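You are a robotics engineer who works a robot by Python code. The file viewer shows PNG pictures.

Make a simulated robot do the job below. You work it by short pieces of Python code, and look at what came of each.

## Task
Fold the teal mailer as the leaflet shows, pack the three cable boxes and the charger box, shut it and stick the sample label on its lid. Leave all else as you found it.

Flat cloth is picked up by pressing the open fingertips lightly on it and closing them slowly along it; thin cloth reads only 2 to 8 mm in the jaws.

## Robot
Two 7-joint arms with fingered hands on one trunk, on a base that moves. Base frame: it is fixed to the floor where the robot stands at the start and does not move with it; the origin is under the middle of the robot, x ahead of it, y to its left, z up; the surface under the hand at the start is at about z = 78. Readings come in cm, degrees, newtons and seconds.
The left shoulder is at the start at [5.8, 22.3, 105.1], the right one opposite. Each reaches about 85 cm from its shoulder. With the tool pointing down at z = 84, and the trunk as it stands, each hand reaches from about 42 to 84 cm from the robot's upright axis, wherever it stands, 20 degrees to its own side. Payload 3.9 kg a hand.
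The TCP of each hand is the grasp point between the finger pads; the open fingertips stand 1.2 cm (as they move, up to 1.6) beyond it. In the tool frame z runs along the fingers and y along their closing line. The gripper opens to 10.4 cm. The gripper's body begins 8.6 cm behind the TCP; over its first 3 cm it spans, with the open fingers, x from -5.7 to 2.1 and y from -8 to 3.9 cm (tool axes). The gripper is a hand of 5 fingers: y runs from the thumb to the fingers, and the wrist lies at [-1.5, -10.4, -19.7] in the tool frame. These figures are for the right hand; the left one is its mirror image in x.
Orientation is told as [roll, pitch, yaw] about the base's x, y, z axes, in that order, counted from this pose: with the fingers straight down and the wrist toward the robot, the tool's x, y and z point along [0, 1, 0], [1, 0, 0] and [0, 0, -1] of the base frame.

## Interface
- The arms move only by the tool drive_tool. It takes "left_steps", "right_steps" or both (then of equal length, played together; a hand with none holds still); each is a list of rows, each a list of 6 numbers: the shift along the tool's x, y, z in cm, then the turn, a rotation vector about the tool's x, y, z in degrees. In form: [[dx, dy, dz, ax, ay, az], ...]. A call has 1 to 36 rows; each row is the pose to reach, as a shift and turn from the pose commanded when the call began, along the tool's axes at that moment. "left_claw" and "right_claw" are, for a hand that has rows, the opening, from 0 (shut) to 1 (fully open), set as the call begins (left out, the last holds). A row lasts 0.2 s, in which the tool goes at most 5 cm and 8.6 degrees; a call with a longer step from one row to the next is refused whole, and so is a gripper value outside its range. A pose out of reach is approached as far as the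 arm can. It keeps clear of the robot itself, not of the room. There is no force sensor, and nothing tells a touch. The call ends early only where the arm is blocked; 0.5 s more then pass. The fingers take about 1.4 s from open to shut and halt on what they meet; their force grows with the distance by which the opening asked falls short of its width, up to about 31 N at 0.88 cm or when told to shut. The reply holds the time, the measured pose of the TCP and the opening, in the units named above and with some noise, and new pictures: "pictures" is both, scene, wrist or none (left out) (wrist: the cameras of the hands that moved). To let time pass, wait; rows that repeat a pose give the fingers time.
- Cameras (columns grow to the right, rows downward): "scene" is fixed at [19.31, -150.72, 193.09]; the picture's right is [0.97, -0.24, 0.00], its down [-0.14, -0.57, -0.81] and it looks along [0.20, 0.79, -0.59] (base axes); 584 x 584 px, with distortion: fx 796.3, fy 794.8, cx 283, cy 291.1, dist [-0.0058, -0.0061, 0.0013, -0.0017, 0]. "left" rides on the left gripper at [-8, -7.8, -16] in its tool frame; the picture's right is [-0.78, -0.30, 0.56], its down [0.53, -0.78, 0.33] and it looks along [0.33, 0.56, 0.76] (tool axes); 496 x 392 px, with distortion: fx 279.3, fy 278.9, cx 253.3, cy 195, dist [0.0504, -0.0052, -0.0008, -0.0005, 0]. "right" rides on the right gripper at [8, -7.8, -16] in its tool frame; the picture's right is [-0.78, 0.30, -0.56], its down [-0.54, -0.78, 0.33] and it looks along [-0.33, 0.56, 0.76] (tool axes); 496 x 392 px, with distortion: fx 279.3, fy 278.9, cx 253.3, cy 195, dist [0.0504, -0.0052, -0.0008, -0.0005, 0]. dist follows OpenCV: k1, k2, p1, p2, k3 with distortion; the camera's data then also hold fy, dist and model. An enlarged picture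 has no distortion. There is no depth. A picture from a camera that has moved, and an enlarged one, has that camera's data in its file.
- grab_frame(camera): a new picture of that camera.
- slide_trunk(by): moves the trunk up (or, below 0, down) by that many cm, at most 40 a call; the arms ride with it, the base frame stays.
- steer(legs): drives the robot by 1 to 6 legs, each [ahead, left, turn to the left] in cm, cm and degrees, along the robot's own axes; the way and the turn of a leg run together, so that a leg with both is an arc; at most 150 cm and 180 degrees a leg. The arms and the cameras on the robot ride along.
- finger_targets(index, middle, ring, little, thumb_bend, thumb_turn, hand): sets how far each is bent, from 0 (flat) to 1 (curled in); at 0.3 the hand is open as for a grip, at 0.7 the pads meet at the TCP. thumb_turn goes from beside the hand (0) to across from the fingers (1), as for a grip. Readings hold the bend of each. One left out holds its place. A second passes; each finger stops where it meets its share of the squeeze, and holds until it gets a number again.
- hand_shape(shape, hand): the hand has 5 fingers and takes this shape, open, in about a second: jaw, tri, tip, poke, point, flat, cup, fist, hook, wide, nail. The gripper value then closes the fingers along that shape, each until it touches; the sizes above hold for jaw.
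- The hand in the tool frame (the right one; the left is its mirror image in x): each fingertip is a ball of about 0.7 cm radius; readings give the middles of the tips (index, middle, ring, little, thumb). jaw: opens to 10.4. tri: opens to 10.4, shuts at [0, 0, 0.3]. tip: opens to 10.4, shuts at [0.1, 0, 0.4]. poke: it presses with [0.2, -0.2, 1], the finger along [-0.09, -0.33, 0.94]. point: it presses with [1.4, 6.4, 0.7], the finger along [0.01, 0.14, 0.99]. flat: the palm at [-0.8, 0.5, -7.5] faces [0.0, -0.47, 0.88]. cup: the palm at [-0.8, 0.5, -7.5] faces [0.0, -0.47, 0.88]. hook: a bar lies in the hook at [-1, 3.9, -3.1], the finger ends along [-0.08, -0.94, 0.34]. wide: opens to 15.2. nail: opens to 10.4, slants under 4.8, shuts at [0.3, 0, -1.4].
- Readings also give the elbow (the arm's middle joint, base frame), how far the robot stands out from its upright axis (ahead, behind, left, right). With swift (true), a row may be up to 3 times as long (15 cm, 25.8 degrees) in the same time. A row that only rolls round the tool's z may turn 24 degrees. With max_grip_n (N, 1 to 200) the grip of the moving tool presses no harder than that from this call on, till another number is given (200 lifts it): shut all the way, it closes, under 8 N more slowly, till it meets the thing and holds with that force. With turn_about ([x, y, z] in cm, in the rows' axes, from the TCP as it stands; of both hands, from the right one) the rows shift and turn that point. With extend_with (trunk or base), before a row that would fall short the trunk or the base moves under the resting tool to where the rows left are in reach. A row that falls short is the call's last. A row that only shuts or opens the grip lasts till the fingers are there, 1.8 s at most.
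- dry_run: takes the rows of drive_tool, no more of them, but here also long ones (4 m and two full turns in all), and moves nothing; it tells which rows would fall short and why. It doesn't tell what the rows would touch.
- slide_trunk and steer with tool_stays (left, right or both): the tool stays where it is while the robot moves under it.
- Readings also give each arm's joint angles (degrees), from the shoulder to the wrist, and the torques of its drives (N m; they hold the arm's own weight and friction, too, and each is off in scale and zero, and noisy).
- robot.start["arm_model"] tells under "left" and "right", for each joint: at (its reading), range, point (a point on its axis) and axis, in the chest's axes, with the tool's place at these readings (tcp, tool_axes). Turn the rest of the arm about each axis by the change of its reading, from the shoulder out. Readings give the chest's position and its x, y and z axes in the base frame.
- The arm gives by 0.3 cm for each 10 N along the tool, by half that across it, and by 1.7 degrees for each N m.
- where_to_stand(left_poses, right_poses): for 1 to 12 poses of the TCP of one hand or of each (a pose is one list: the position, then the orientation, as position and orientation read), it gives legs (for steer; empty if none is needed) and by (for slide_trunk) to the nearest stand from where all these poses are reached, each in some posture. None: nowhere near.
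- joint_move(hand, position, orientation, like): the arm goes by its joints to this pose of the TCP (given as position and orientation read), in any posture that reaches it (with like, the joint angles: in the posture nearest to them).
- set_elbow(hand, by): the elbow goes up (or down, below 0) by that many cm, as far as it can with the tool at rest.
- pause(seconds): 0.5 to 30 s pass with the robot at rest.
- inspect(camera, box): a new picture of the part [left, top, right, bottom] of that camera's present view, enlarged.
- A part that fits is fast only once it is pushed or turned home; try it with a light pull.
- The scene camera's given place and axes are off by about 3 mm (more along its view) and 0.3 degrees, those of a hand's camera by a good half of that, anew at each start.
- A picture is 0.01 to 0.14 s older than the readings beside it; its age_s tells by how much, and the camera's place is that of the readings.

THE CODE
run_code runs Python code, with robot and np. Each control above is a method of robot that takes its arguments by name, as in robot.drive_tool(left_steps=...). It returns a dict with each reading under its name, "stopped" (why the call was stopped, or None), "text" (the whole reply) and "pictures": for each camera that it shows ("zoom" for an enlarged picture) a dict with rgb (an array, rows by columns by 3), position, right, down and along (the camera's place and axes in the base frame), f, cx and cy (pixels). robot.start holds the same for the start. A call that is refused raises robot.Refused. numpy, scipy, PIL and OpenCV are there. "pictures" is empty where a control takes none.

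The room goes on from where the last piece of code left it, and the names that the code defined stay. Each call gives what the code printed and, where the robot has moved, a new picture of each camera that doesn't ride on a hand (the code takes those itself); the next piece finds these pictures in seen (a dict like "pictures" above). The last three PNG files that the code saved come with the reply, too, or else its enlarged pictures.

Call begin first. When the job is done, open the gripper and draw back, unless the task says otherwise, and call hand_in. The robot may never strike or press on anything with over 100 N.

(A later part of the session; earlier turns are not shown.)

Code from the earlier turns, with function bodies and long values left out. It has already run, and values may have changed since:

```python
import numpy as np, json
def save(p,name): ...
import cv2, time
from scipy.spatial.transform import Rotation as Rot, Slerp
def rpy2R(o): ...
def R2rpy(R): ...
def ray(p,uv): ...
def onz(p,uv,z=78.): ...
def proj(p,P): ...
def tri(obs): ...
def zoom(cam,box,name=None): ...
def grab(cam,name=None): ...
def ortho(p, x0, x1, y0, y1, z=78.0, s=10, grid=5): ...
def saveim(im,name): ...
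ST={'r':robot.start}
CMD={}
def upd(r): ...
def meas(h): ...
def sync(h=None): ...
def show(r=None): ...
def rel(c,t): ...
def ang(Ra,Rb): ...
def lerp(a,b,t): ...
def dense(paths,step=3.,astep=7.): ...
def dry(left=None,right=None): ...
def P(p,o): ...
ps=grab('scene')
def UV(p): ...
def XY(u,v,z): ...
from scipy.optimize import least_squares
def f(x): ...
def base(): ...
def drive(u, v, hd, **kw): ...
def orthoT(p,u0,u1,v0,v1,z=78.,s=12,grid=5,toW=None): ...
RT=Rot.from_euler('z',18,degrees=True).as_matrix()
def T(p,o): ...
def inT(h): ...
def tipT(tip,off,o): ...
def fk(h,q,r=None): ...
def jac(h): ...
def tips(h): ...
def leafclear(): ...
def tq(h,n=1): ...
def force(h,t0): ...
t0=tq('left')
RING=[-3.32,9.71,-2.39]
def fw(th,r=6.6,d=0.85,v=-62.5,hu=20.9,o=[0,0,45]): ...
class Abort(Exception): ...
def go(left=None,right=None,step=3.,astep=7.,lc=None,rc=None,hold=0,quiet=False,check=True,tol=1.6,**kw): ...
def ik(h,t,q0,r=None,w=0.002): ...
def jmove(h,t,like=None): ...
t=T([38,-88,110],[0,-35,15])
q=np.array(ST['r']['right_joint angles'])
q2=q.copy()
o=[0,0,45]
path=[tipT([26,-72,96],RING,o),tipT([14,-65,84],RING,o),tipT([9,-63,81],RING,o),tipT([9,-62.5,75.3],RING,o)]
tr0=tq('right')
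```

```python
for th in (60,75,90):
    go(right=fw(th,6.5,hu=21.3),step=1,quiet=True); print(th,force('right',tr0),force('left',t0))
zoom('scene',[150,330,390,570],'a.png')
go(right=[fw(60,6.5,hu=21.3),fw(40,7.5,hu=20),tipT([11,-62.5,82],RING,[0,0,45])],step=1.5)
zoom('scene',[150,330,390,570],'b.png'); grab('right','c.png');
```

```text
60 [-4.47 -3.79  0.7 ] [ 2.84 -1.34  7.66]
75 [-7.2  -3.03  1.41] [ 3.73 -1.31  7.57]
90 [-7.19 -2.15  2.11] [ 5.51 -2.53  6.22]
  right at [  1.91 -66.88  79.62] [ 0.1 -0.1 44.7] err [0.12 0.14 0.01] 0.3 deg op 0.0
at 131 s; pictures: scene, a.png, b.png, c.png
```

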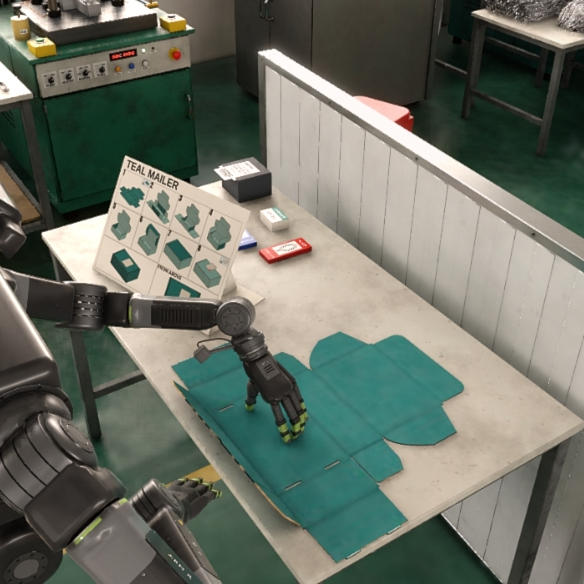

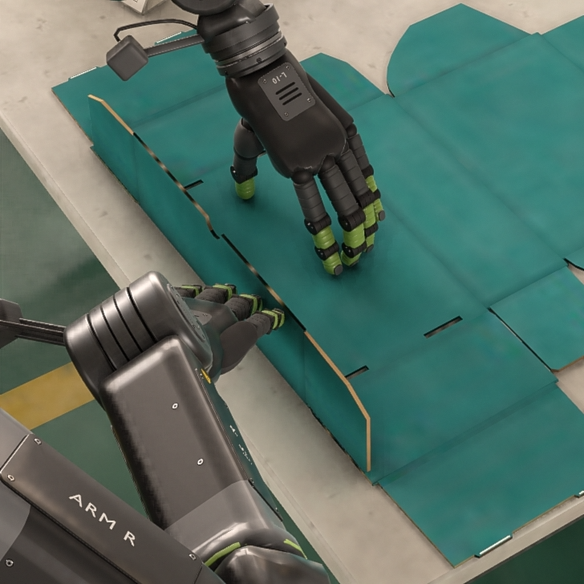

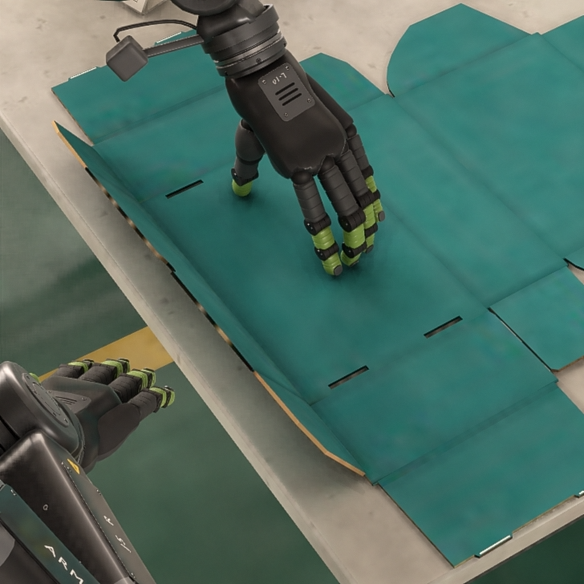

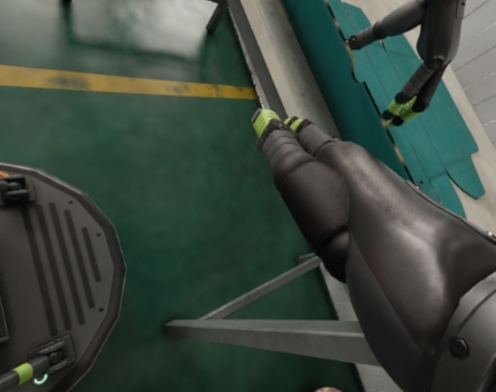

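```python
D=dict(a=8.55,b=12.65,hf=8.2,hb=8.4,bw=12.4,ear=7.9,lid=16.4,lw=11.75,tuck=7.7,tw=11.2,wing=7.3,hs=8.4,st=0.7,hi=8.1,ai=8.1,zh=78.2)
def panels():
    d=D;a=d['a'];b=d['b'];bw=d['bw'];hf=d['hf'];hb=d['hb'];e=d['ear'];lw=d['lw']
    Pn={}
    Pn['floor']=(None,None,None,[(-a,-b),(-a,b),(a,b),(a,-b)])
    Pn['F']=('floor',(-a,0),(-1,0),[(-a,-bw),(-a-hf,-bw),(-a-hf,bw),(-a,bw)])
    Pn['B']=('floor',(a,0),(1,0),[(a,-bw),(a+hb,-bw),(a+hb,bw),(a,bw)])
    u1=a+hb;u2=u1+d['lid'];u3=u2+d['tuck'];tw=d['tw']
    Pn['lid']=('B',(u1,0),(1,0),[(u1,-lw),(u2,-lw),(u2,lw),(u1,lw)])
    Pn['tuck']=('lid',(u2,0),(1,0),[(u2,-tw),(u3-2,-tw),(u3-.6,-tw+.6),(u3,-tw+2),(u3,tw-2),(u3-.6,tw-.6),(u3-2,tw),(u2,tw)])
    for n,s in (('L',1),('R',-1)):
        Pn['eF'+n]=('F',(0,s*bw),(0,s),[(-a-.25,s*bw),(-a-.25,s*(bw+e)),(-a-hf+1.7,s*(bw+e)),(-a-hf+.55,s*(bw+e-2.4)),(-a-hf+.15,s*bw)])
        Pn['eB'+n]=('B',(0,s*bw),(0,s),[(a+.25,s*bw),(a+.25,s*(bw+e)),(a+hf-1.7,s*(bw+e)),(a+hf-.55,s*(bw+e-2.4)),(a+hf-.15,s*bw)])
        v1=b+d['hs'];v2=v1+d['st'];v3=v2+d['hi'];ai=d['ai']
        Pn['S'+n]=('floor',(0,s*b),(0,s),[(-a,s*b),(-a,s*v1),(a,s*v1),(a,s*b)])
        Pn['T'+n]=('S'+n,(0,s*v1),(0,s),[(-ai,s*v1),(-ai,s*v2),(ai,s*v2),(ai,s*v1)])
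        Pn['I'+n]=('T'+n,(0,s*v2),(0,s),[(-ai,s*v2),(-ai+.25,s*v3),(-6,s*v3),(-5.9,s*(v3+.45)),(-3,s*(v3+.45)),(-2.9,s*v3),(2.9,s*v3),(3,s*(v3+.45)),(5.9,s*(v3+.45)),(6,s*v3),(ai-.25,s*v3),(ai,s*v2)])
        w=d['wing']
        Pn['W'+n]=('lid',(0,s*lw),(0,s),[(u1+.3,s*lw),(u1+.5,s*(lw+1.5)),(u1+1.7,s*(lw+3.3)),(u1+4,s*(lw+5.3)),(u1+7.2,s*(lw+w)),(u2-3.3,s*(lw+w)),(u2-.7,s*lw)])
    return Pn
BX=dict(u=29.6,v=-55.0,yaw=0.3,z=0.,rx=0.,ry=0.)
for k in panels():
    if k!='floor': BX[k]=0.
def frames(S=None):
    S=S or BX; Pn=panels(); F={}
    R=RT@Rot.from_euler('xyz',[S['rx'],S['ry'],S['yaw']],degrees=True).as_matrix()
    F['floor']=(R,XY(S['u'],S['v'],D['zh']+S['z']))
    for k,(par,p,dv,poly) in Pn.items():
        if par is None: continue
        Rp,tp=F[par]; ax=np.cross([dv[0],dv[1],0],[0,0,1.]); Rh=Rot.from_rotvec(ax*np.radians(S[k])).as_matrix(); p3=np.array([p[0],p[1],0.])
        F[k]=(Rp@Rh,Rp@(p3-Rh@p3)+tp)
    return F
def pt(k,u,v,n=0.,S=None):
    R,t=frames(S)[k]; return R@np.array([u,v,n])+t
def vert(k,i,S=None,n=0.): return pt(k,*panels()[k][3][i],n,S)
def overlay(p,name=None,S=None,only=None,sc=1,n=0.15):
    im=np.ascontiguousarray(np.asarray(p['rgb']).astype(np.uint8)).copy()
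    if sc!=1: im=cv2.resize(im,None,fx=sc,fy=sc,interpolation=cv2.INTER_CUBIC)
    F=frames(S)
    for k,(par,_,_,poly) in panels().items():
        if only and k not in only: continue
        R,t=F[k]; W=np.array([R@np.array([u,v,n])+t for u,v in poly])
        for i in range(len(W)):
            seg=np.linspace(W[i],W[(i+1)%len(W)],8); C=(seg-np.array(p['position']))
            dz=C@np.array(p['along']); ok=(dz>1)&(np.linalg.norm(C,axis=1)<2.2*dz)
            if ok.sum()<2: continue
            uv=(proj(p,seg[ok])+.5)*sc-.5
            cv2.polylines(im,[np.round(uv*16).astype(np.int32)],False,(255,60,60),1,cv2.LINE_AA,4)
    if name: saveim(im,name)
    return im
def fit(obs,free,S=None,apply=True):
    # obs: (pic,uv,panel,(u,v[,n]) or vertex index)
    S=dict(S or BX); Pn=panels()
    def f(x):
        S2=dict(S); S2.update(zip(free,x)); F=frames(S2); out=[]
        for p,uv,k,q in obs:
            if isinstance(q,int): q=Pn[k][3][q]
            q=np.array(list(q)+[0.15])[:3]; W=F[k][0]@q+F[k][1]
            out+=list((proj(p,W)[0]-uv)*np.linalg.norm(W-p['position'])/p['f'])
        return out
    s=least_squares(f,[S[k] for k in free]); print({k:round(float(v),2) for k,v in zip(free,s.x)},'res cm',np.round(s.fun,2))
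    if apply: BX.update(zip(free,map(float,s.x)))
BX['F']=57
pz=zoom('scene',[150,300,434,584]); overlay(pz,'a.png',sc=1.6); overlay(grab('left'),'b.png',sc=1.6);
```

```text
at 131 s; pictures: a.png, b.png
```

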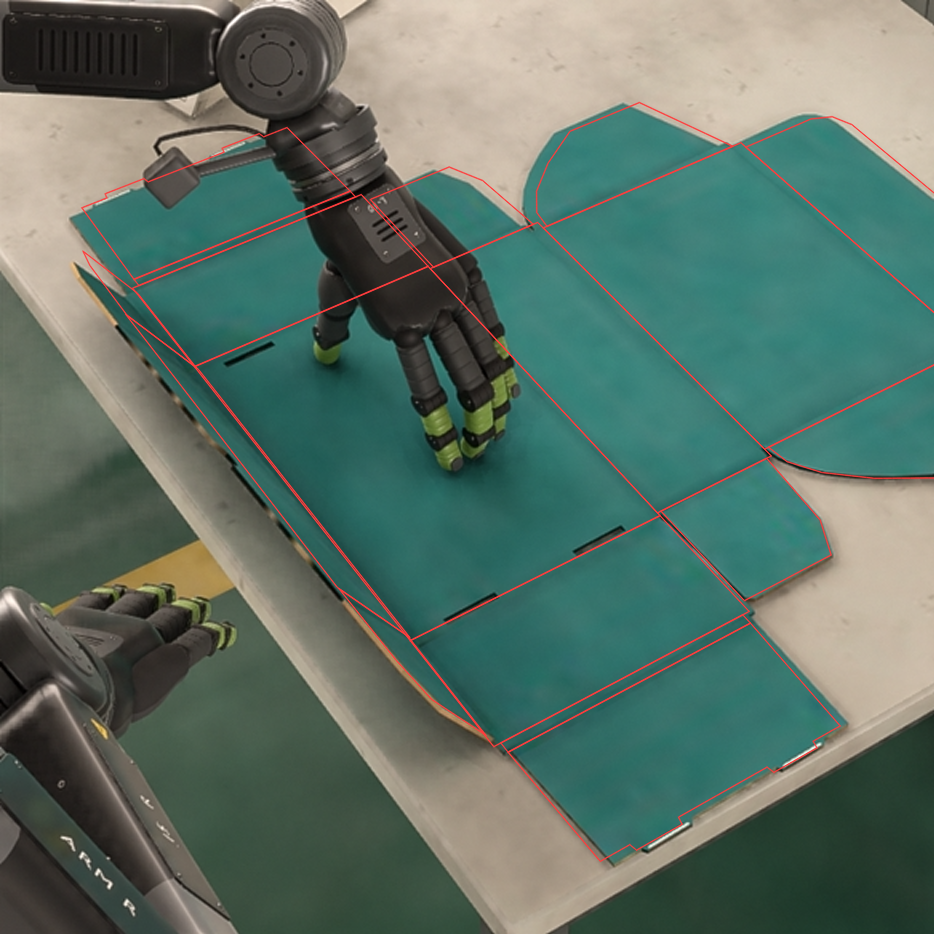

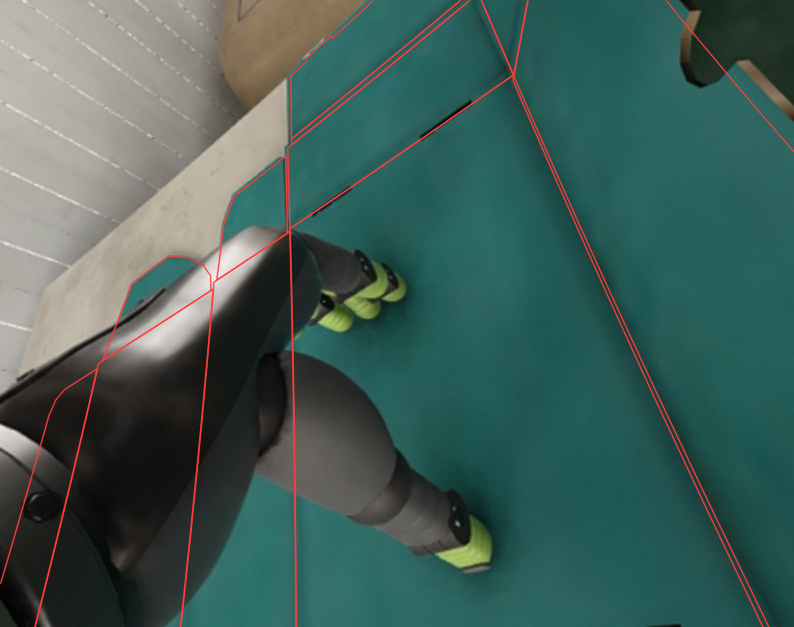

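```python
go(T([29.5,-52,81.5],[0,0,-80]),lc=1)
go(T([32.7,-52,80.5],[0,0,-85])); t0=tq('left')
go(T([32.7,-52,78.75],[0,0,-85]),step=0.5); print(force('left',t0)); print(tips('left'))
go(right=[fw(45,6.5,hu=21.0),fw(70,6.5,hu=21.3),fw(90,6.5,hu=21.3)],step=1.2)
for th in (100,110,120,128):
    go(right=fw(th,6.5,hu=21.3),step=1,quiet=True); print(th,force('right',tr0),force('left',t0))
BX.update(F=128,yaw=1.3,u=29.5,v=-55.2)
overlay(zoom('scene',[150,330,390,570]),'a.png',sc=1.5)
go(right=[fw(100,6.5,hu=21.3),fw(70,7,hu=20),tipT([12,-62.5,85],RING,[0,0,45])],step=1.5)
BX.update(F=90)
overlay(zoom('scene',[150,330,390,570]),'b.png',sc=1.5); overlay(grab('right'),'c.png',sc=1.5);
```

```text
left at [ 29.42 -51.73  81.4 ] [ -0.2   0.  -80. ] err [-0.08  0.27 -0.1 ] 0.2 deg op 10.35
  left at [ 32.69 -52.    80.47] [ -0.5   0.1 -85. ] err [-0.01  0.   -0.03] 0.5 deg op 10.35
  left at [ 32.89 -52.05  79.24] [  0.3  -1.1 -84.9] err [ 0.19 -0.05  0.49] 1.1 deg op 10.27
[0.03 1.85 9.31]
[[ 32.76 -57.89  79.14]
 [ 34.49 -57.76  79.06]
 [ 36.23 -57.68  79.32]
 [ 37.65 -57.4   81.2 ]
 [ 32.34 -46.11  78.86]]
  right at [ 11.11 -67.12  82.3 ] [ 0.2  0.1 44.8] err [-0.12 -0.1  -0.01] 0.3 deg op 0.0
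100 [-8.35 -3.61  3.69] [ 2.61 -1.56  7.62]
110 [-8.14 -2.04  1.12] [ 3.04 -2.15  7.89]
120 [-10.5   -3.31   6.4 ] [ 2.37 -1.51  8.62]
128 [-10.43  -2.3    5.58] [ 1.45 -0.76  8.67]
  right at [  2.8  -67.04  82.43] [ 0.1 -0.2 44.8] err [ 0.02 -0.02 -0.18] 0.3 deg op 0.0
at 145 s; pictures: scene, a.png, b.png, c.png
```

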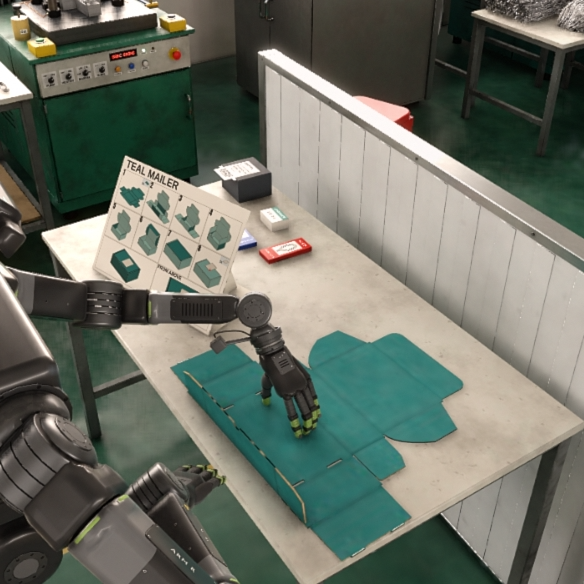

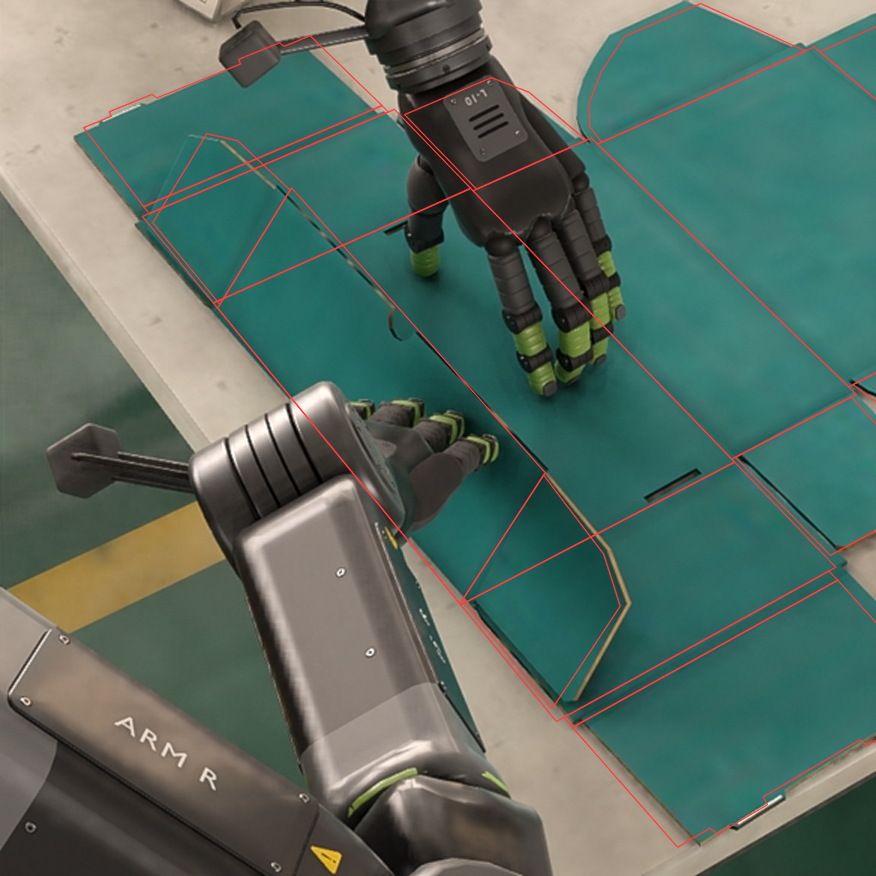

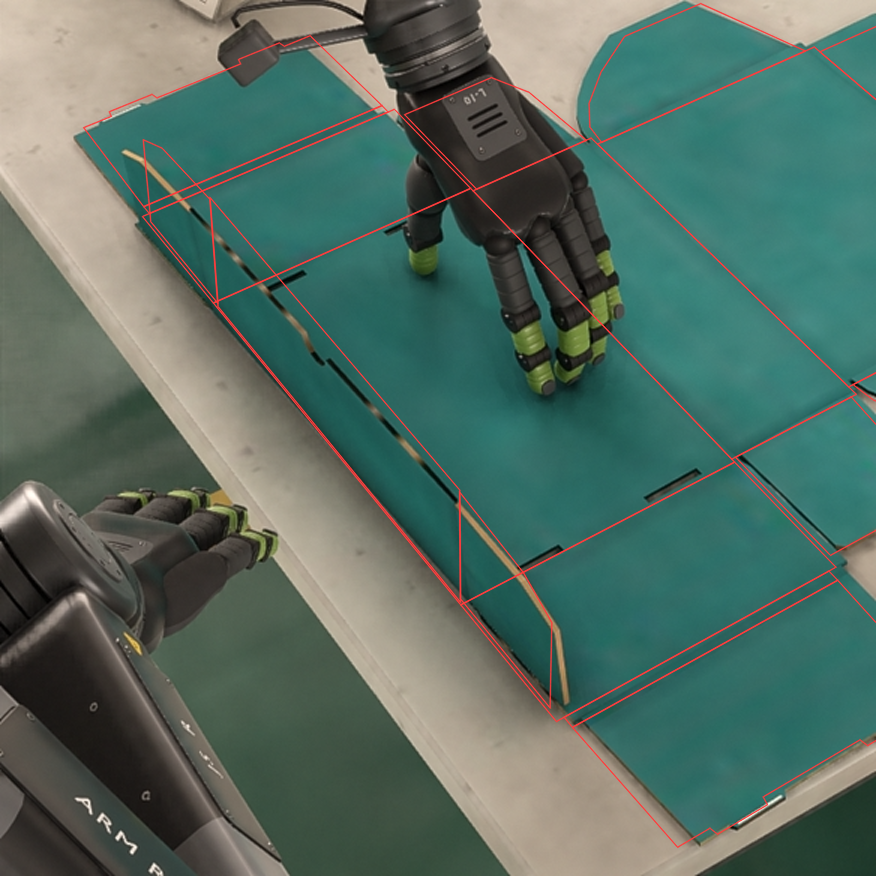

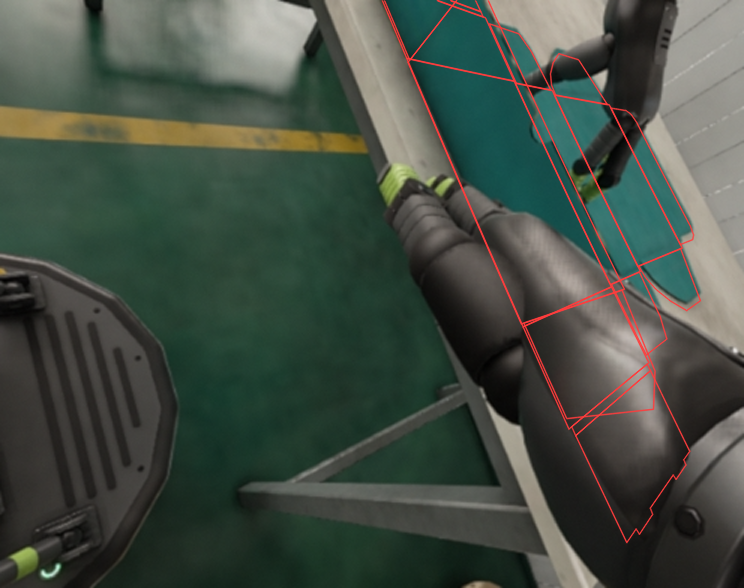

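```python
go(left=T([32.7,-52,84],[0,0,-85]))
go(right=[tipT([16,-66,90],RING,[0,0,45]),T([26,-86,100],[0,0,20])],step=4)
go(right=T([30,-100,92],[0,-10,-10]),step=4)
# left hand side-on to the scene camera
pos=XY(36,-55,103); xv=pos-ps['position']; xv/=np.linalg.norm(xv); yv=np.cross(xv,[0,0,1.]); yv/=np.linalg.norm(yv); zv=np.cross(xv,yv)
Rs=np.stack([xv,yv,zv],1); print(R2rpy(RT.T@Rs))
go(left=[T([33,-52,98],[0,0,-50]),(pos,Rs)],step=4); print(leafclear())
def sideview(h,shape,s=18):
    p,R=meas(h); c=proj(ps,p+R@np.array([0,0,-7]))[0]; w=105
    pz=zoom('scene',[c[0]-w,c[1]-w,c[0]+w,c[1]+w])
    im=orthoT(pz,-3,16,-13,13,0,s,2,toW=lambda u,v,z: p+(-v)[:,None]*R[:,1]+(-u)[:,None]*R[:,2])
    for f in ST['r'][h+'_fingertips']: cv2.circle(im,(int((13+f[1])*s),int((16+f[2])*s)),2,(0,255,255),-1)
    cv2.putText(im,shape,(200,40),0,0.8,(255,255,255),2)
    return im
ims=[]
def shape(h,s,t=1.0):
    upd(robot.hand_shape(shape=s,hand=h)); 
    if t: upd(robot.pause(seconds=t))
def claw(h,v,**kw): go(**{h:CMD[h],h[0]+'c':v},quiet=True,**kw)
ims.append(sideview('left','jaw open'))
claw('left',0.4); ims.append(sideview('left','jaw .4'))
claw('left',0.); ims.append(sideview('left','jaw 0'))
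shape('left','flat'); ims.append(sideview('left','flat'))
saveim(np.vstack([np.hstack(ims[:2]),np.hstack(ims[2:4])]),'a.png')
ims=[]
for s in ('point','poke','hook'):
    shape('left',s); ims.append(sideview('left',s))
shape('left','nail'); claw('left',0.15); ims.append(sideview('left','nail .15')); print(ST['r']['left_fingertips'])
saveim(np.vstack([np.hstack(ims[:2]),np.hstack(ims[2:4])]),'b.png')
shape('left','jaw')
```

```text
left at [ 32.73 -52.06  83.9 ] [  0.    0.1 -85. ] err [ 0.03 -0.06 -0.1 ] 0.1 deg op 10.06
Traceback (most recent call last):
  File "code29", line 2, in <module>
    go(right=[tipT([16,-66,90],RING,[0,0,45]),T([26,-86,100],[0,0,20])],step=4)
    ~~^^^^^^^^^^^^^^^^^^^^^^^^^^^^^^^^^^^^^^^^^^^^^^^^^^^^^^^^^^^^^^^^^^^^^^^^^
  File "code21", line 14, in go
    if 'fall short' in tx: raise Abort(tx[:500])
                           ^^^^^^^^^^^^^^^^^^^^^
Abort: right hand would fall short: row 1, 2, 3, 4 (row 1: joint 4 at its end (1 is at the shoulder); short by 3.7 cm and 0.0 degrees; another posture of the arm reaches the last pose; with extend_with the robot looks for a place from which the rows are in reach)
right fingertips at the last pose, as now bent (base frame): [[58.1, -66.9, 102.4], [60.3, -68.1, 102.0], [61.0, -70.4, 102.4], [60.7, -73.4, 103.7], [53.3, -67.2, 104.7]]
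at 148 s; pictures: scene
```

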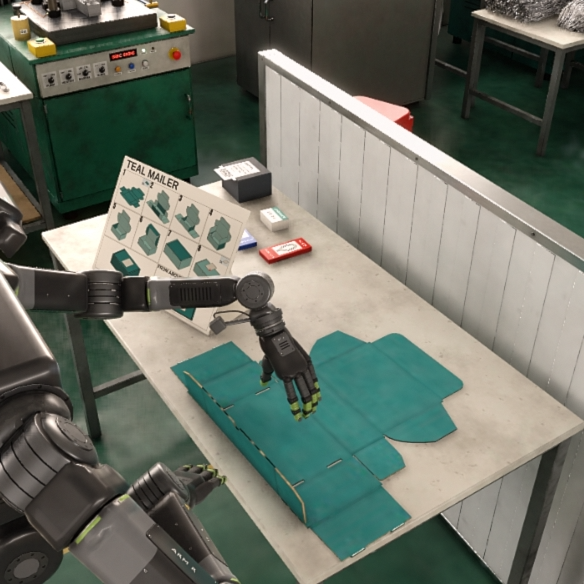

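```python
go(right=[tipT([12,-80,85],RING,[0,0,45]),tipT([16,-92,88],RING,[0,0,35]),T([24,-104,90],[0,-10,0])],step=4)
pos=XY(36,-55,103); xv=pos-ps['position']; xv/=np.linalg.norm(xv); yv=np.cross(xv,[0,0,1.]); yv/=np.linalg.norm(yv); zv=np.cross(xv,yv)
Rs=np.stack([xv,yv,zv],1); print(R2rpy(RT.T@Rs))
go(left=[T([33,-52,98],[0,0,-50]),(pos,Rs)],step=4); print(leafclear())
def sideview(h,shape,s=18):
    p,R=meas(h); c=proj(ps,p+R@np.array([0,0,-7]))[0]; w=105
    pz=zoom('scene',[c[0]-w,c[1]-w,c[0]+w,c[1]+w])
    im=orthoT(pz,-3,16,-13,13,0,s,2,toW=lambda u,v,z: p+(-v)[:,None]*R[:,1]+(-u)[:,None]*R[:,2])
    for f in ST['r'][h+'_fingertips']: cv2.circle(im,(int((13+f[1])*s),int((16+f[2])*s)),2,(0,255,255),-1)
    cv2.putText(im,shape,(200,40),0,0.8,(255,255,255),2)
    return im
ims=[]
def shape(h,s,t=1.0):
    upd(robot.hand_shape(shape=s,hand=h)); 
    if t: upd(robot.pause(seconds=t))
def claw(h,v,**kw): go(**{h:CMD[h],h[0]+'c':v},quiet=True,**kw)
ims.append(sideview('left','jaw open'))
claw('left',0.4); ims.append(sideview('left','jaw .4'))
claw('left',0.); ims.append(sideview('left','jaw 0'))
shape('left','flat'); ims.append(sideview('left','flat'))
saveim(np.vstack([np.hstack(ims[:2]),np.hstack(ims[2:4])]),'a.png')
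ims=[]
for s in ('point','poke','hook'):
    shape('left',s); ims.append(sideview('left',s))
shape('left','nail'); claw('left',0.15); ims.append(sideview('left','nail .15')); print(ST['r']['left_fingertips'])
saveim(np.vstack([np.hstack(ims[:2]),np.hstack(ims[2:4])]),'b.png')
shape('left','jaw')
```

```text
Traceback (most recent call last):
  File "code30", line 1, in <module>
    go(right=[tipT([12,-80,85],RING,[0,0,45]),tipT([16,-92,88],RING,[0,0,35]),T([24,-104,90],[0,-10,0])],step=4)
    ~~^^^^^^^^^^^^^^^^^^^^^^^^^^^^^^^^^^^^^^^^^^^^^^^^^^^^^^^^^^^^^^^^^^^^^^^^^^^^^^^^^^^^^^^^^^^^^^^^^^^^^^^^^^
  File "code21", line 14, in go
    if 'fall short' in tx: raise Abort(tx[:500])
                           ^^^^^^^^^^^^^^^^^^^^^
Abort: right hand would fall short: row 1, 2 (row 1: joint 4 at its end (1 is at the shoulder); short by 3.5 cm and 0.0 degrees; another posture of the arm reaches the last pose; with extend_with the robot looks for a place from which the rows are in reach)
right fingertips at the last pose, as now bent (base frame): [[63.2, -87.6, 94.0], [64.9, -89.4, 93.8], [64.7, -91.8, 94.0], [63.2, -94.6, 95.0], [58.2, -86.2, 95.6]]
at 148 s; pictures: scene
```

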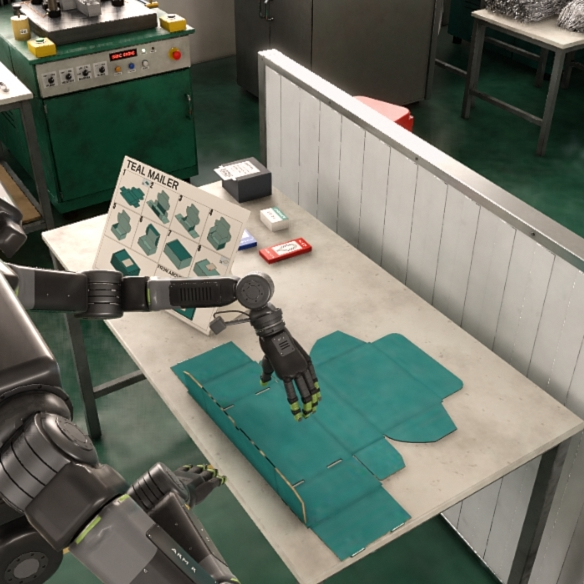

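```python
show()
go(right=[tipT([13,-66,82],RING,[0,0,45]),tipT([14,-80,83],RING,[0,0,45]),tipT([16,-92,88],RING,[0,0,35]),T([24,-104,90],[0,-10,0])],step=4)
pos=XY(36,-55,103); xv=pos-ps['position']; xv/=np.linalg.norm(xv); yv=np.cross(xv,[0,0,1.]); yv/=np.linalg.norm(yv); zv=np.cross(xv,yv)
Rs=np.stack([xv,yv,zv],1); print(R2rpy(RT.T@Rs))
def sideview(h,shape,s=18):
    p,R=meas(h); c=proj(ps,p+R@np.array([0,0,-7]))[0]; w=105
    pz=zoom('scene',[c[0]-w,c[1]-w,c[0]+w,c[1]+w])
    im=orthoT(pz,-3,16,-13,13,0,s,2,toW=lambda u,v,z: p+(-v)[:,None]*R[:,1]+(-u)[:,None]*R[:,2])
    for f in ST['r'][h+'_fingertips']: cv2.circle(im,(int((13+f[1])*s),int((16+f[2])*s)),2,(0,255,255),-1)
    cv2.putText(im,shape,(200,40),0,0.8,(255,255,255),2)
    return im
def shape(h,s,t=1.0):
    upd(robot.hand_shape(shape=s,hand=h)); 
    if t: upd(robot.pause(seconds=t))
def claw(h,v,**kw): go(**{h:CMD[h],h[0]+'c':v},quiet=True,**kw)
go(left=[T([33,-52,98],[0,0,-50]),(pos,Rs)],step=4); print(leafclear())
ims=[]
ims.append(sideview('left','jaw open'))
claw('left',0.4); ims.append(sideview('left','jaw .4'))
claw('left',0.); ims.append(sideview('left','jaw 0'))
shape('left','flat'); ims.append(sideview('left','flat'))
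saveim(np.vstack([np.hstack(ims[:2]),np.hstack(ims[2:4])]),'a.png')
ims=[]
for s in ('point','poke','hook'):
    shape('left',s); ims.append(sideview('left',s))
shape('left','nail'); claw('left',0.15); ims.append(sideview('left','nail .15')); print(ST['r']['left_fingertips'])
saveim(np.vstack([np.hstack(ims[:2]),np.hstack(ims[2:4])]),'b.png')
shape('left','jaw')
```

```text
t 147.7 stopped None base [-0.38, -60.14, 18.4] trunk [-32.0, 7.1]
  left [47.22, -39.4, 83.9] [0.0, 0.1, -67.0] op 10.06 jaw elb [15.16, -21.71, 102.1] q [53.5, 19.6, -52.9, 69.2, 78.1, -71.4, -52.8]
  right [23.6, -62.81, 82.51] [0.2, -0.1, 62.8] op 0.0 flat elb [27.06, -102.18, 105.02] q [37.8, 56.7, -88.8, 143.8, 10.1, -62.1, 50.6]
  right at [  24.05 -104.13   90.05] [ 0.1 -9.9  0.1] err [ 0.05 -0.13  0.05] 0.2 deg op 0.0
[-38.3    0.   -34.25]
  left at [ 35.99 -54.96 102.84] [-38.1   0.  -34.2] err [-0.01  0.04 -0.16] 0.2 deg op 10.05
28.33930071248926
[[-0.32, 1.53, -1.44], [0.91, -0.33, -4.65], [2.51, -0.68, -5.5], [3.63, -0.82, -6.18], [-0.3, -1.57, -1.48]]
at 174 s; pictures: scene, a.png, b.png
```

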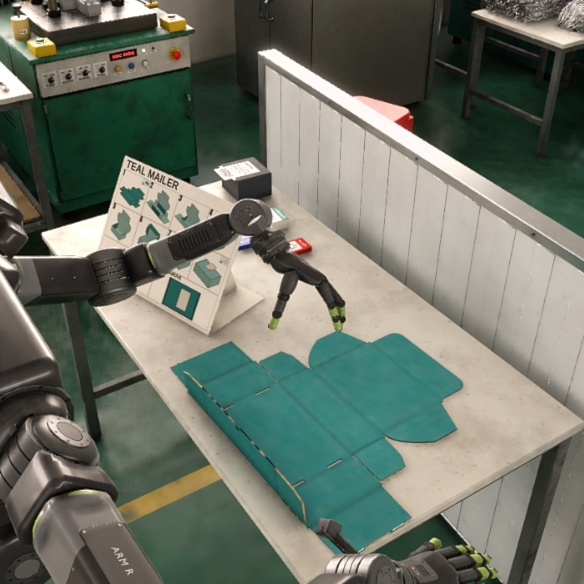

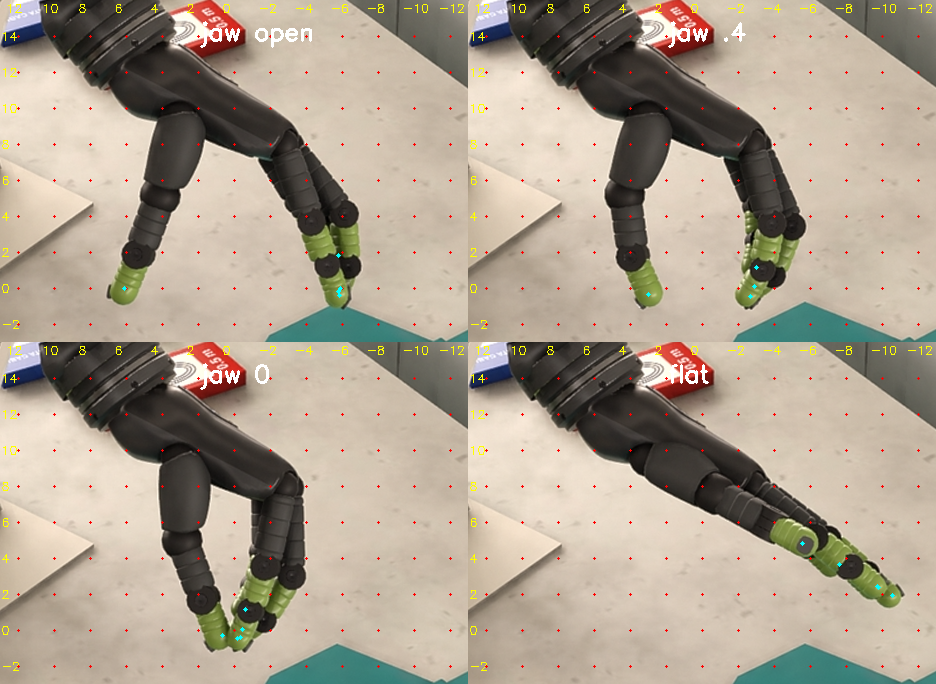

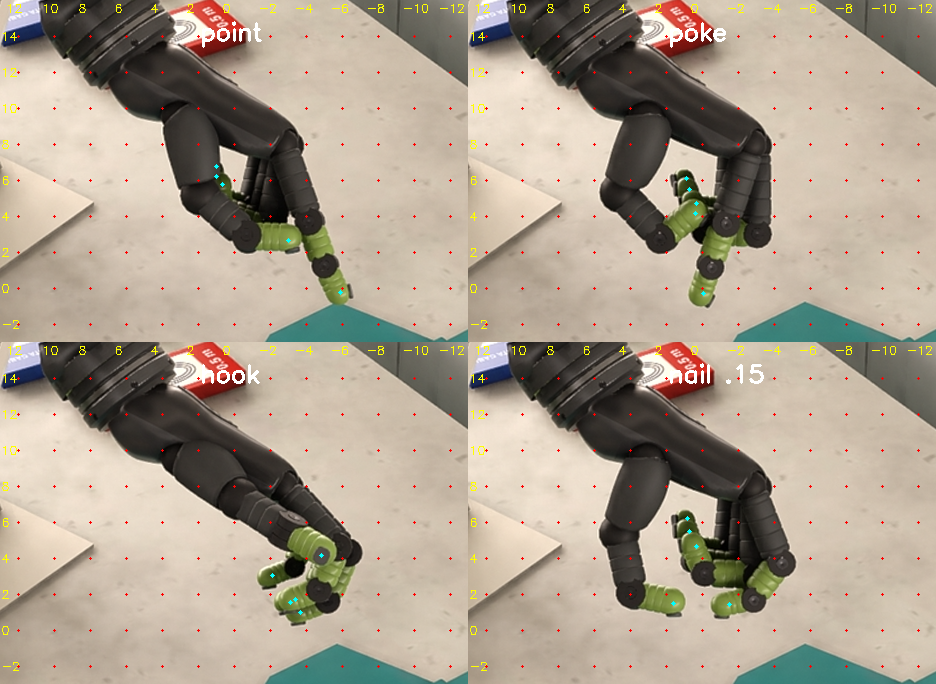

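```python
CAMT={'right':(np.array([8,-7.8,-16.]),np.array([-0.7757,0.2977,-0.5566]),np.array([-0.536,-0.7763,0.3318]),np.array([-0.3333,0.5557,0.7616]))}
CAMT['left']=tuple(v*np.array([-1,1,1]) for v in CAMT['right']); CAMT['left']=(CAMT['left'][0],-CAMT['left'][1],CAMT['left'][2],CAMT['left'][3])
def vcam(h,t):
    c=CAMT[h]; return dict(position=t[0]+t[1]@c[0],right=t[1]@c[1],down=t[1]@c[2],along=t[1]@c[3],f=279.3,fy=278.9,cx=253.3,cy=195.,dist=np.array([0.0504,-0.0052,-0.0008,-0.0005,0]))
pl=grab('left'); v=vcam('left',meas('left')); print([np.abs(v[k]-pl[k]).max() for k in ('position','right','down','along')])
c1=vcam('right',tipT([9,-62.5,75.3],RING,[0,0,45]))
for z in (15,25,35):
    print(z,[np.round(UV(onz(c1,uv,z))[:2]-[-19,-57]) for uv in [(0,145),(60,162),(120,205),(142,260),(135,325),(100,385)]])
print('leg',UV(onz(c1,(180,325),0)))
pz=zoom('scene',[160,290,454,584]); overlay(pz,'a.png',sc=1.6)
```

```text
[np.float64(0.3427526474926168), np.float64(0.002500024998647432), np.float64(0.0032831237278254655), np.float64(0.002002954720638994)]
15 [array([ 7., 28.]), array([17., 23.]), array([26., 10.]), array([28., -5.]), array([ 23., -18.]), array([ 14., -26.])]
25 [array([ 7., 23.]), array([15., 19.]), array([24.,  8.]), array([25., -5.]), array([ 21., -17.]), array([ 13., -24.])]
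35 [array([ 7., 18.]), array([14., 14.]), array([21.,  5.]), array([22., -6.]), array([ 19., -16.]), array([ 12., -22.])]
leg [ 18.34 -82.19   0.  ]
at 174 s; pictures: a.png
```

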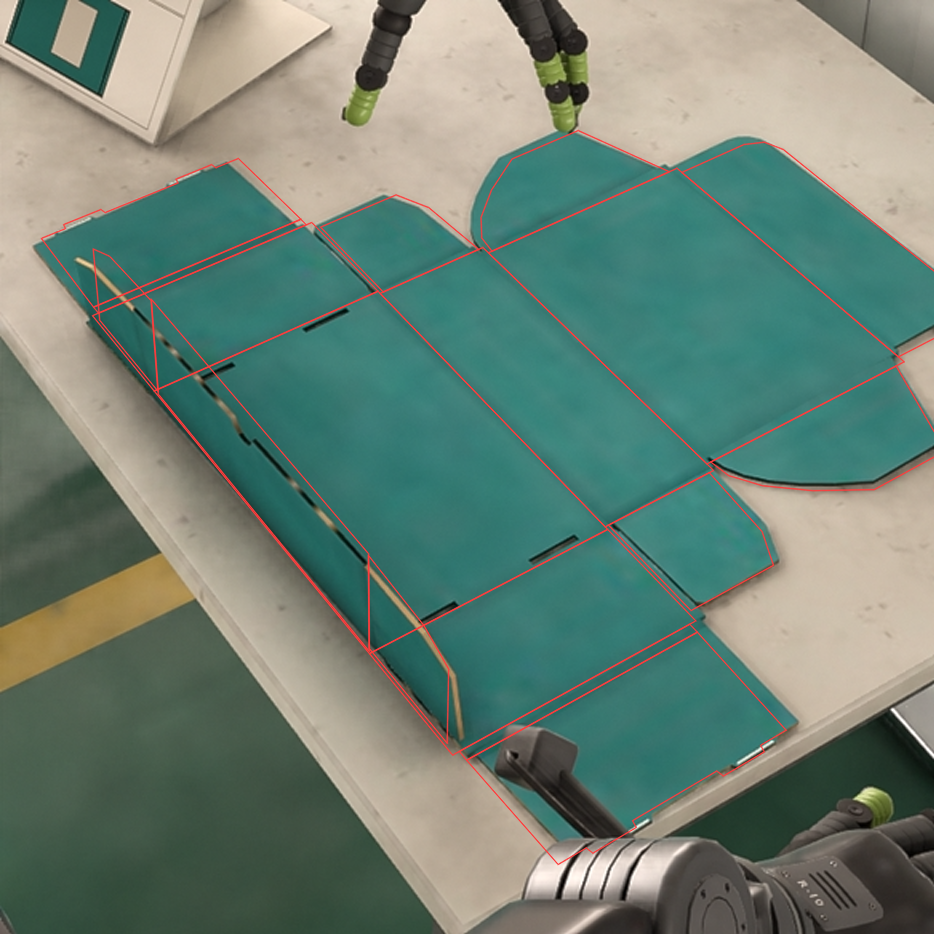

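```python
go(left=T([32,-50,100],[0,0,-50]),right=T([22,-102,102],[0,-10,10]),step=4)
drive(-14.5,-61,18.4)
r=upd(robot.slide_trunk(by=-9)); sync(); print(r['stands out'],UV(np.array(r['chest position']))); show(); print(leafclear())
BX.update(u=29.7,v=-55.3,yaw=2.5,F=87)
def BR(S=None):
    S=S or BX; return RT@Rot.from_euler('z',S['yaw'],degrees=True).as_matrix()
def Bp(p,S=None):
    S=S or BX; return XY(S['u'],S['v'],78.05)+BR(S)@np.array(p,float)
def B(p,o,off=(0,0,0),S=None):
    R=BR(S)@rpy2R(o); return (Bp(p,S)-R@np.array(off,float),R)
def toB(P): return BR().T@(np.array(P)-Bp([0,0,0]))
def tipsB(h):
    p,R=meas(h); return np.array([toB(p+R@np.array(f)) for f in ST['r'][h+'_fingertips']])
go(left=B([1,2,14],[0,0,-65]),lc=1)
go(left=B([1,2,2.5],[0,0,-65])); t0=tq('left')
go(left=B([1,2,1.0],[0,0,-65]),step=0.5); print(force('left',t0),tipsB('left'),leafclear())
overlay(grab('left'),'a.png',sc=1.5);
```

```text
left at [ 31.91 -49.98 100.03] [  0.    0.2 -50.1] err [-0.09  0.02  0.03] 0.2 deg op 10.03
  right at [  22.03 -102.05  101.96] [-0.  -9.8 10. ] err [ 0.03 -0.05 -0.04] 0.2 deg op 0.0
base UV [-14.5  -60.95] 18.3 None [59.1, 35.3, 44.4, 61.3]
[59.1, 40.1, 43.8, 60.6] [-15.25 -61.09 111.91]
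t 179.7 stopped None base [5.02, -62.44, 18.3] trunk [-23.3, 15.8]
  left [51.14, -40.06, 91.02] [0.1, 0.1, -32.1] op 10.0 jaw elb [20.46, -19.25, 95.75] q [60.4, 27.6, -43.1, 102.7, 59.7, -84.4, 3.3]
  right [57.76, -92.72, 92.9] [0.1, -9.7, 28.0] op 0.0 flat elb [20.52, -113.96, 118.99] q [43.8, 108.1, -51.7, 118.0, 90.7, -26.9, 8.7]
25.626153365411955
  left at [ 30.7  -53.36  91.91] [ -0.2  -0.1 -62.5] err [ 0.09 -0.1  -0.14] 0.2 deg op 10.0
  left at [ 30.85 -53.23  80.45] [ -0.2  -0.1 -62.5] err [ 0.24  0.03 -0.1 ] 0.2 deg op 10.0
  left at [ 30.86 -53.18  79.28] [  0.   -1.  -62.4] err [0.25 0.08 0.23] 1.0 deg op 9.95
[ 0.17 -0.17  5.28] [[ 3.21 -3.52  1.05]
 [ 4.73 -2.8   1.09]
 [ 6.28 -2.14  1.22]
 [ 7.6  -1.21  3.17]
 [-1.28  7.46  0.94]] 25.496246856865003
at 184 s; pictures: scene, a.png
```

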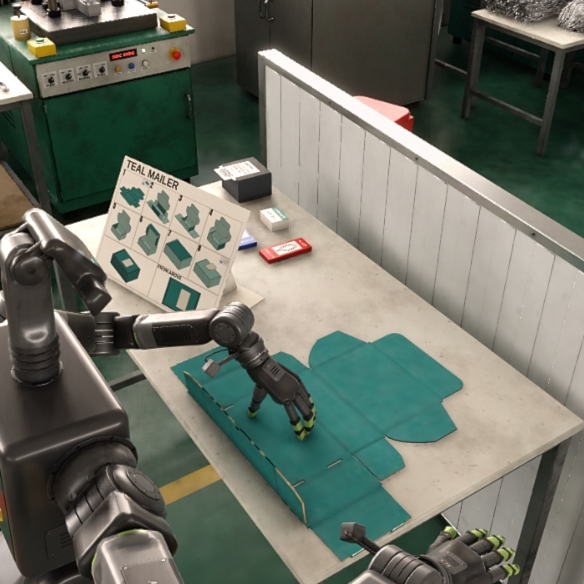

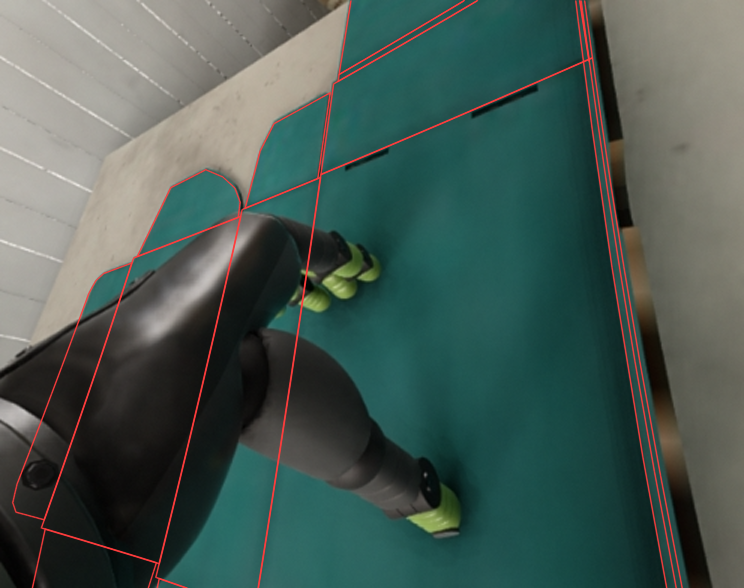

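```python
S1=dict(BX,u=30.5,v=-62.5,yaw=-25)
go(left=B([1,2,0.85],[0,0,-65]),step=0.5,quiet=True)
go(left=B([1,2,0.85],[0,0,-65],S=S1),step=0.8,astep=2.5); print(force('left',t0),leafclear())
BX.update(S1)
pz=zoom('scene',[180,320,444,584]); overlay(pz,'a.png',sc=1.6)
overlay(grab('left'),'b.png',sc=1.5); overlay(grab('right'),'c.png',sc=1.5);
```

```text
left at [ 32.51 -61.07  79.09] [  0.4  -0.7 -89.8] err [0.26 0.04 0.19] 0.8 deg op 9.55
[-1.93  6.18  4.62] 25.246492122687176
at 187 s; pictures: scene, a.png, b.png, c.png
```

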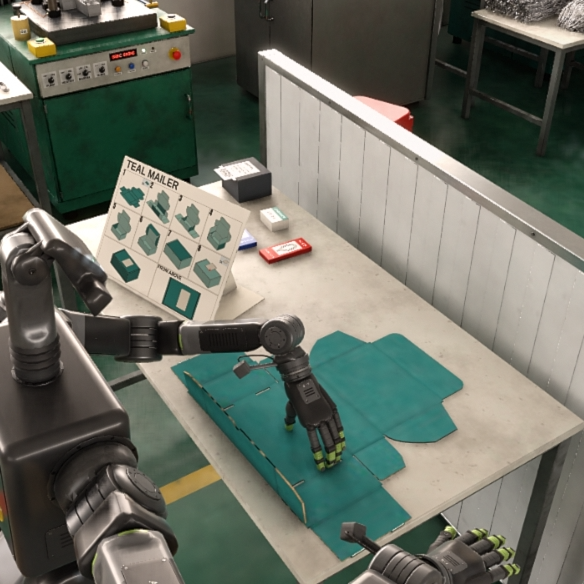

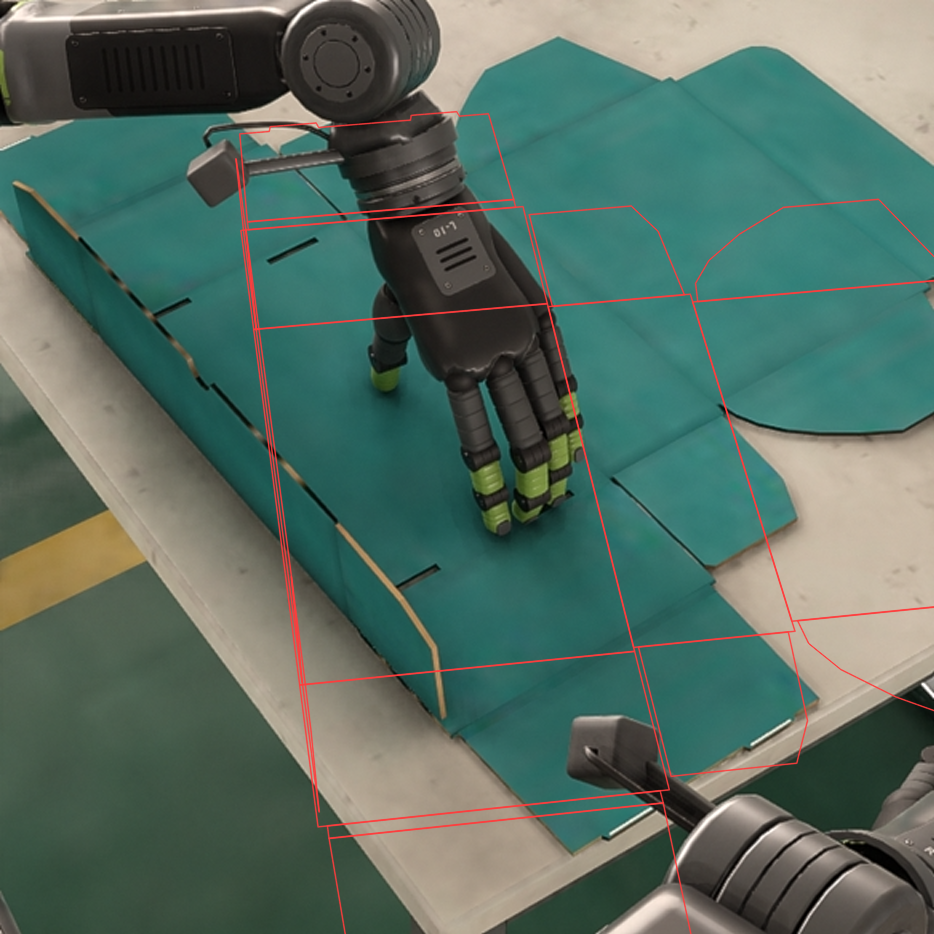

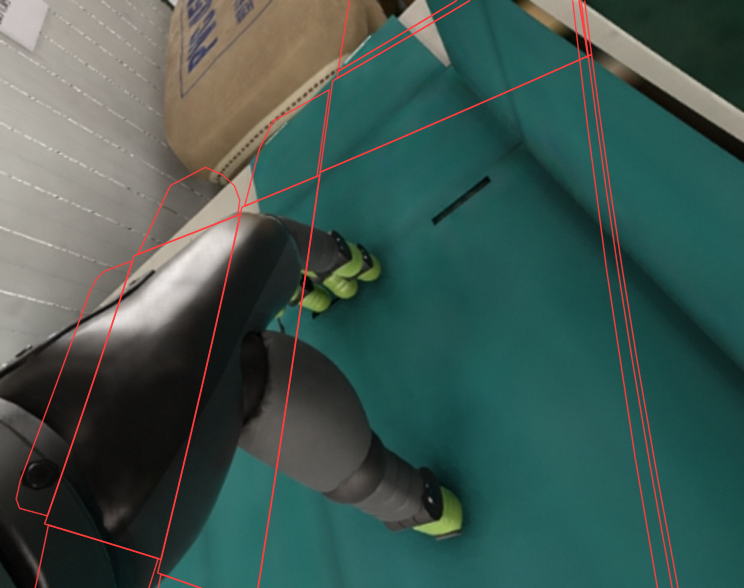

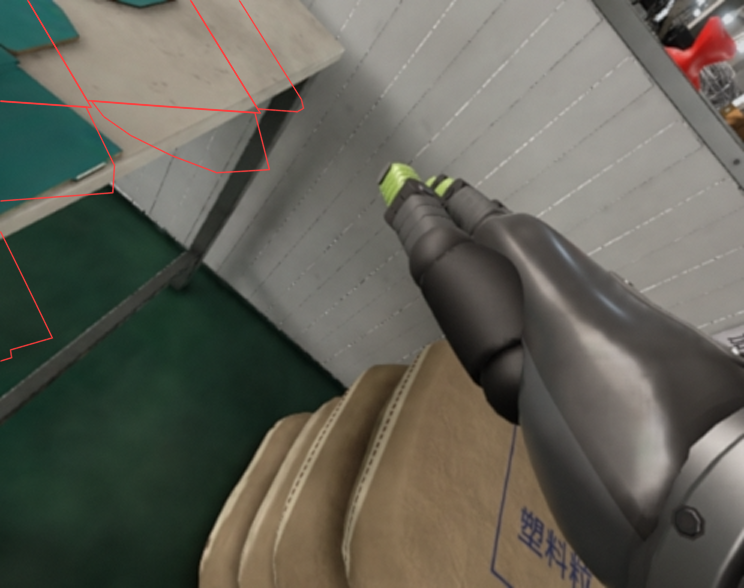

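```python
BX.update(u=29.7,v=-55.3,yaw=2.5,F=87)
p,R=CMD['left']; go(left=(p+[0,0,14],R),lc=1)
go(left=T([34,-40,104],[0,0,-50])); print(leafclear())
shape('right','jaw'); claw('right',0.5)
for pit in (0,-15,-25):
  for v in (-3,-8):
    o=[0,pit,0]
    print(pit,v,dry(right=[T([22,-80,102],[0,-10,10]),B([-8.75,v,14],o),B([-8.75,v,6],o),B([-8.75,v,6],o,S=S1)])[:170])
```

```text
left at [ 32.43 -61.09  92.82] [  0.2   0.  -90. ] err [ 0.18  0.02 -0.08] 0.2 deg op 9.46
  left at [ 34.27 -39.82 103.97] [ -0.1  -0.1 -50.2] err [ 0.27  0.18 -0.03] 0.2 deg op 9.46
25.67398163711849
0 -3 right hand would fall short: row 1, 2, 3, 4 (row 1: joint 4 at its end (1 is at the shoulder); short by 8.3 cm and 0.0 degrees; another posture of the arm reaches the las
0 -8 right hand would fall short: row 1, 2, 3, 4 (row 1: joint 4 at its end (1 is at the shoulder); short by 8.3 cm and 0.0 degrees; another posture of the arm reaches the las
-15 -3 right hand would fall short: row 1, 2, 3, 4 (row 1: joint 4 at its end (1 is at the shoulder); short by 8.3 cm and 0.0 degrees; the last pose is in reach with the trunk m
-15 -8 right hand would fall short: row 1, 2, 3, 4 (row 1: joint 4 at its end (1 is at the shoulder); short by 8.3 cm and 0.0 degrees; another posture of the arm reaches the las
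-25 -3 right hand would fall short: row 1, 2, 3, 4 (row 1: joint 4 at its end (1 is at the shoulder); short by 8.3 cm and 0.0 degrees; another posture of the arm reaches the las
-25 -8 right hand would fall short: row 1, 2, 3, 4 (row 1: joint 4 at its end (1 is at the shoulder); short by 8.3 cm and 0.0 degrees; another posture of the arm reaches the las
at 195 s; pictures: scene
```

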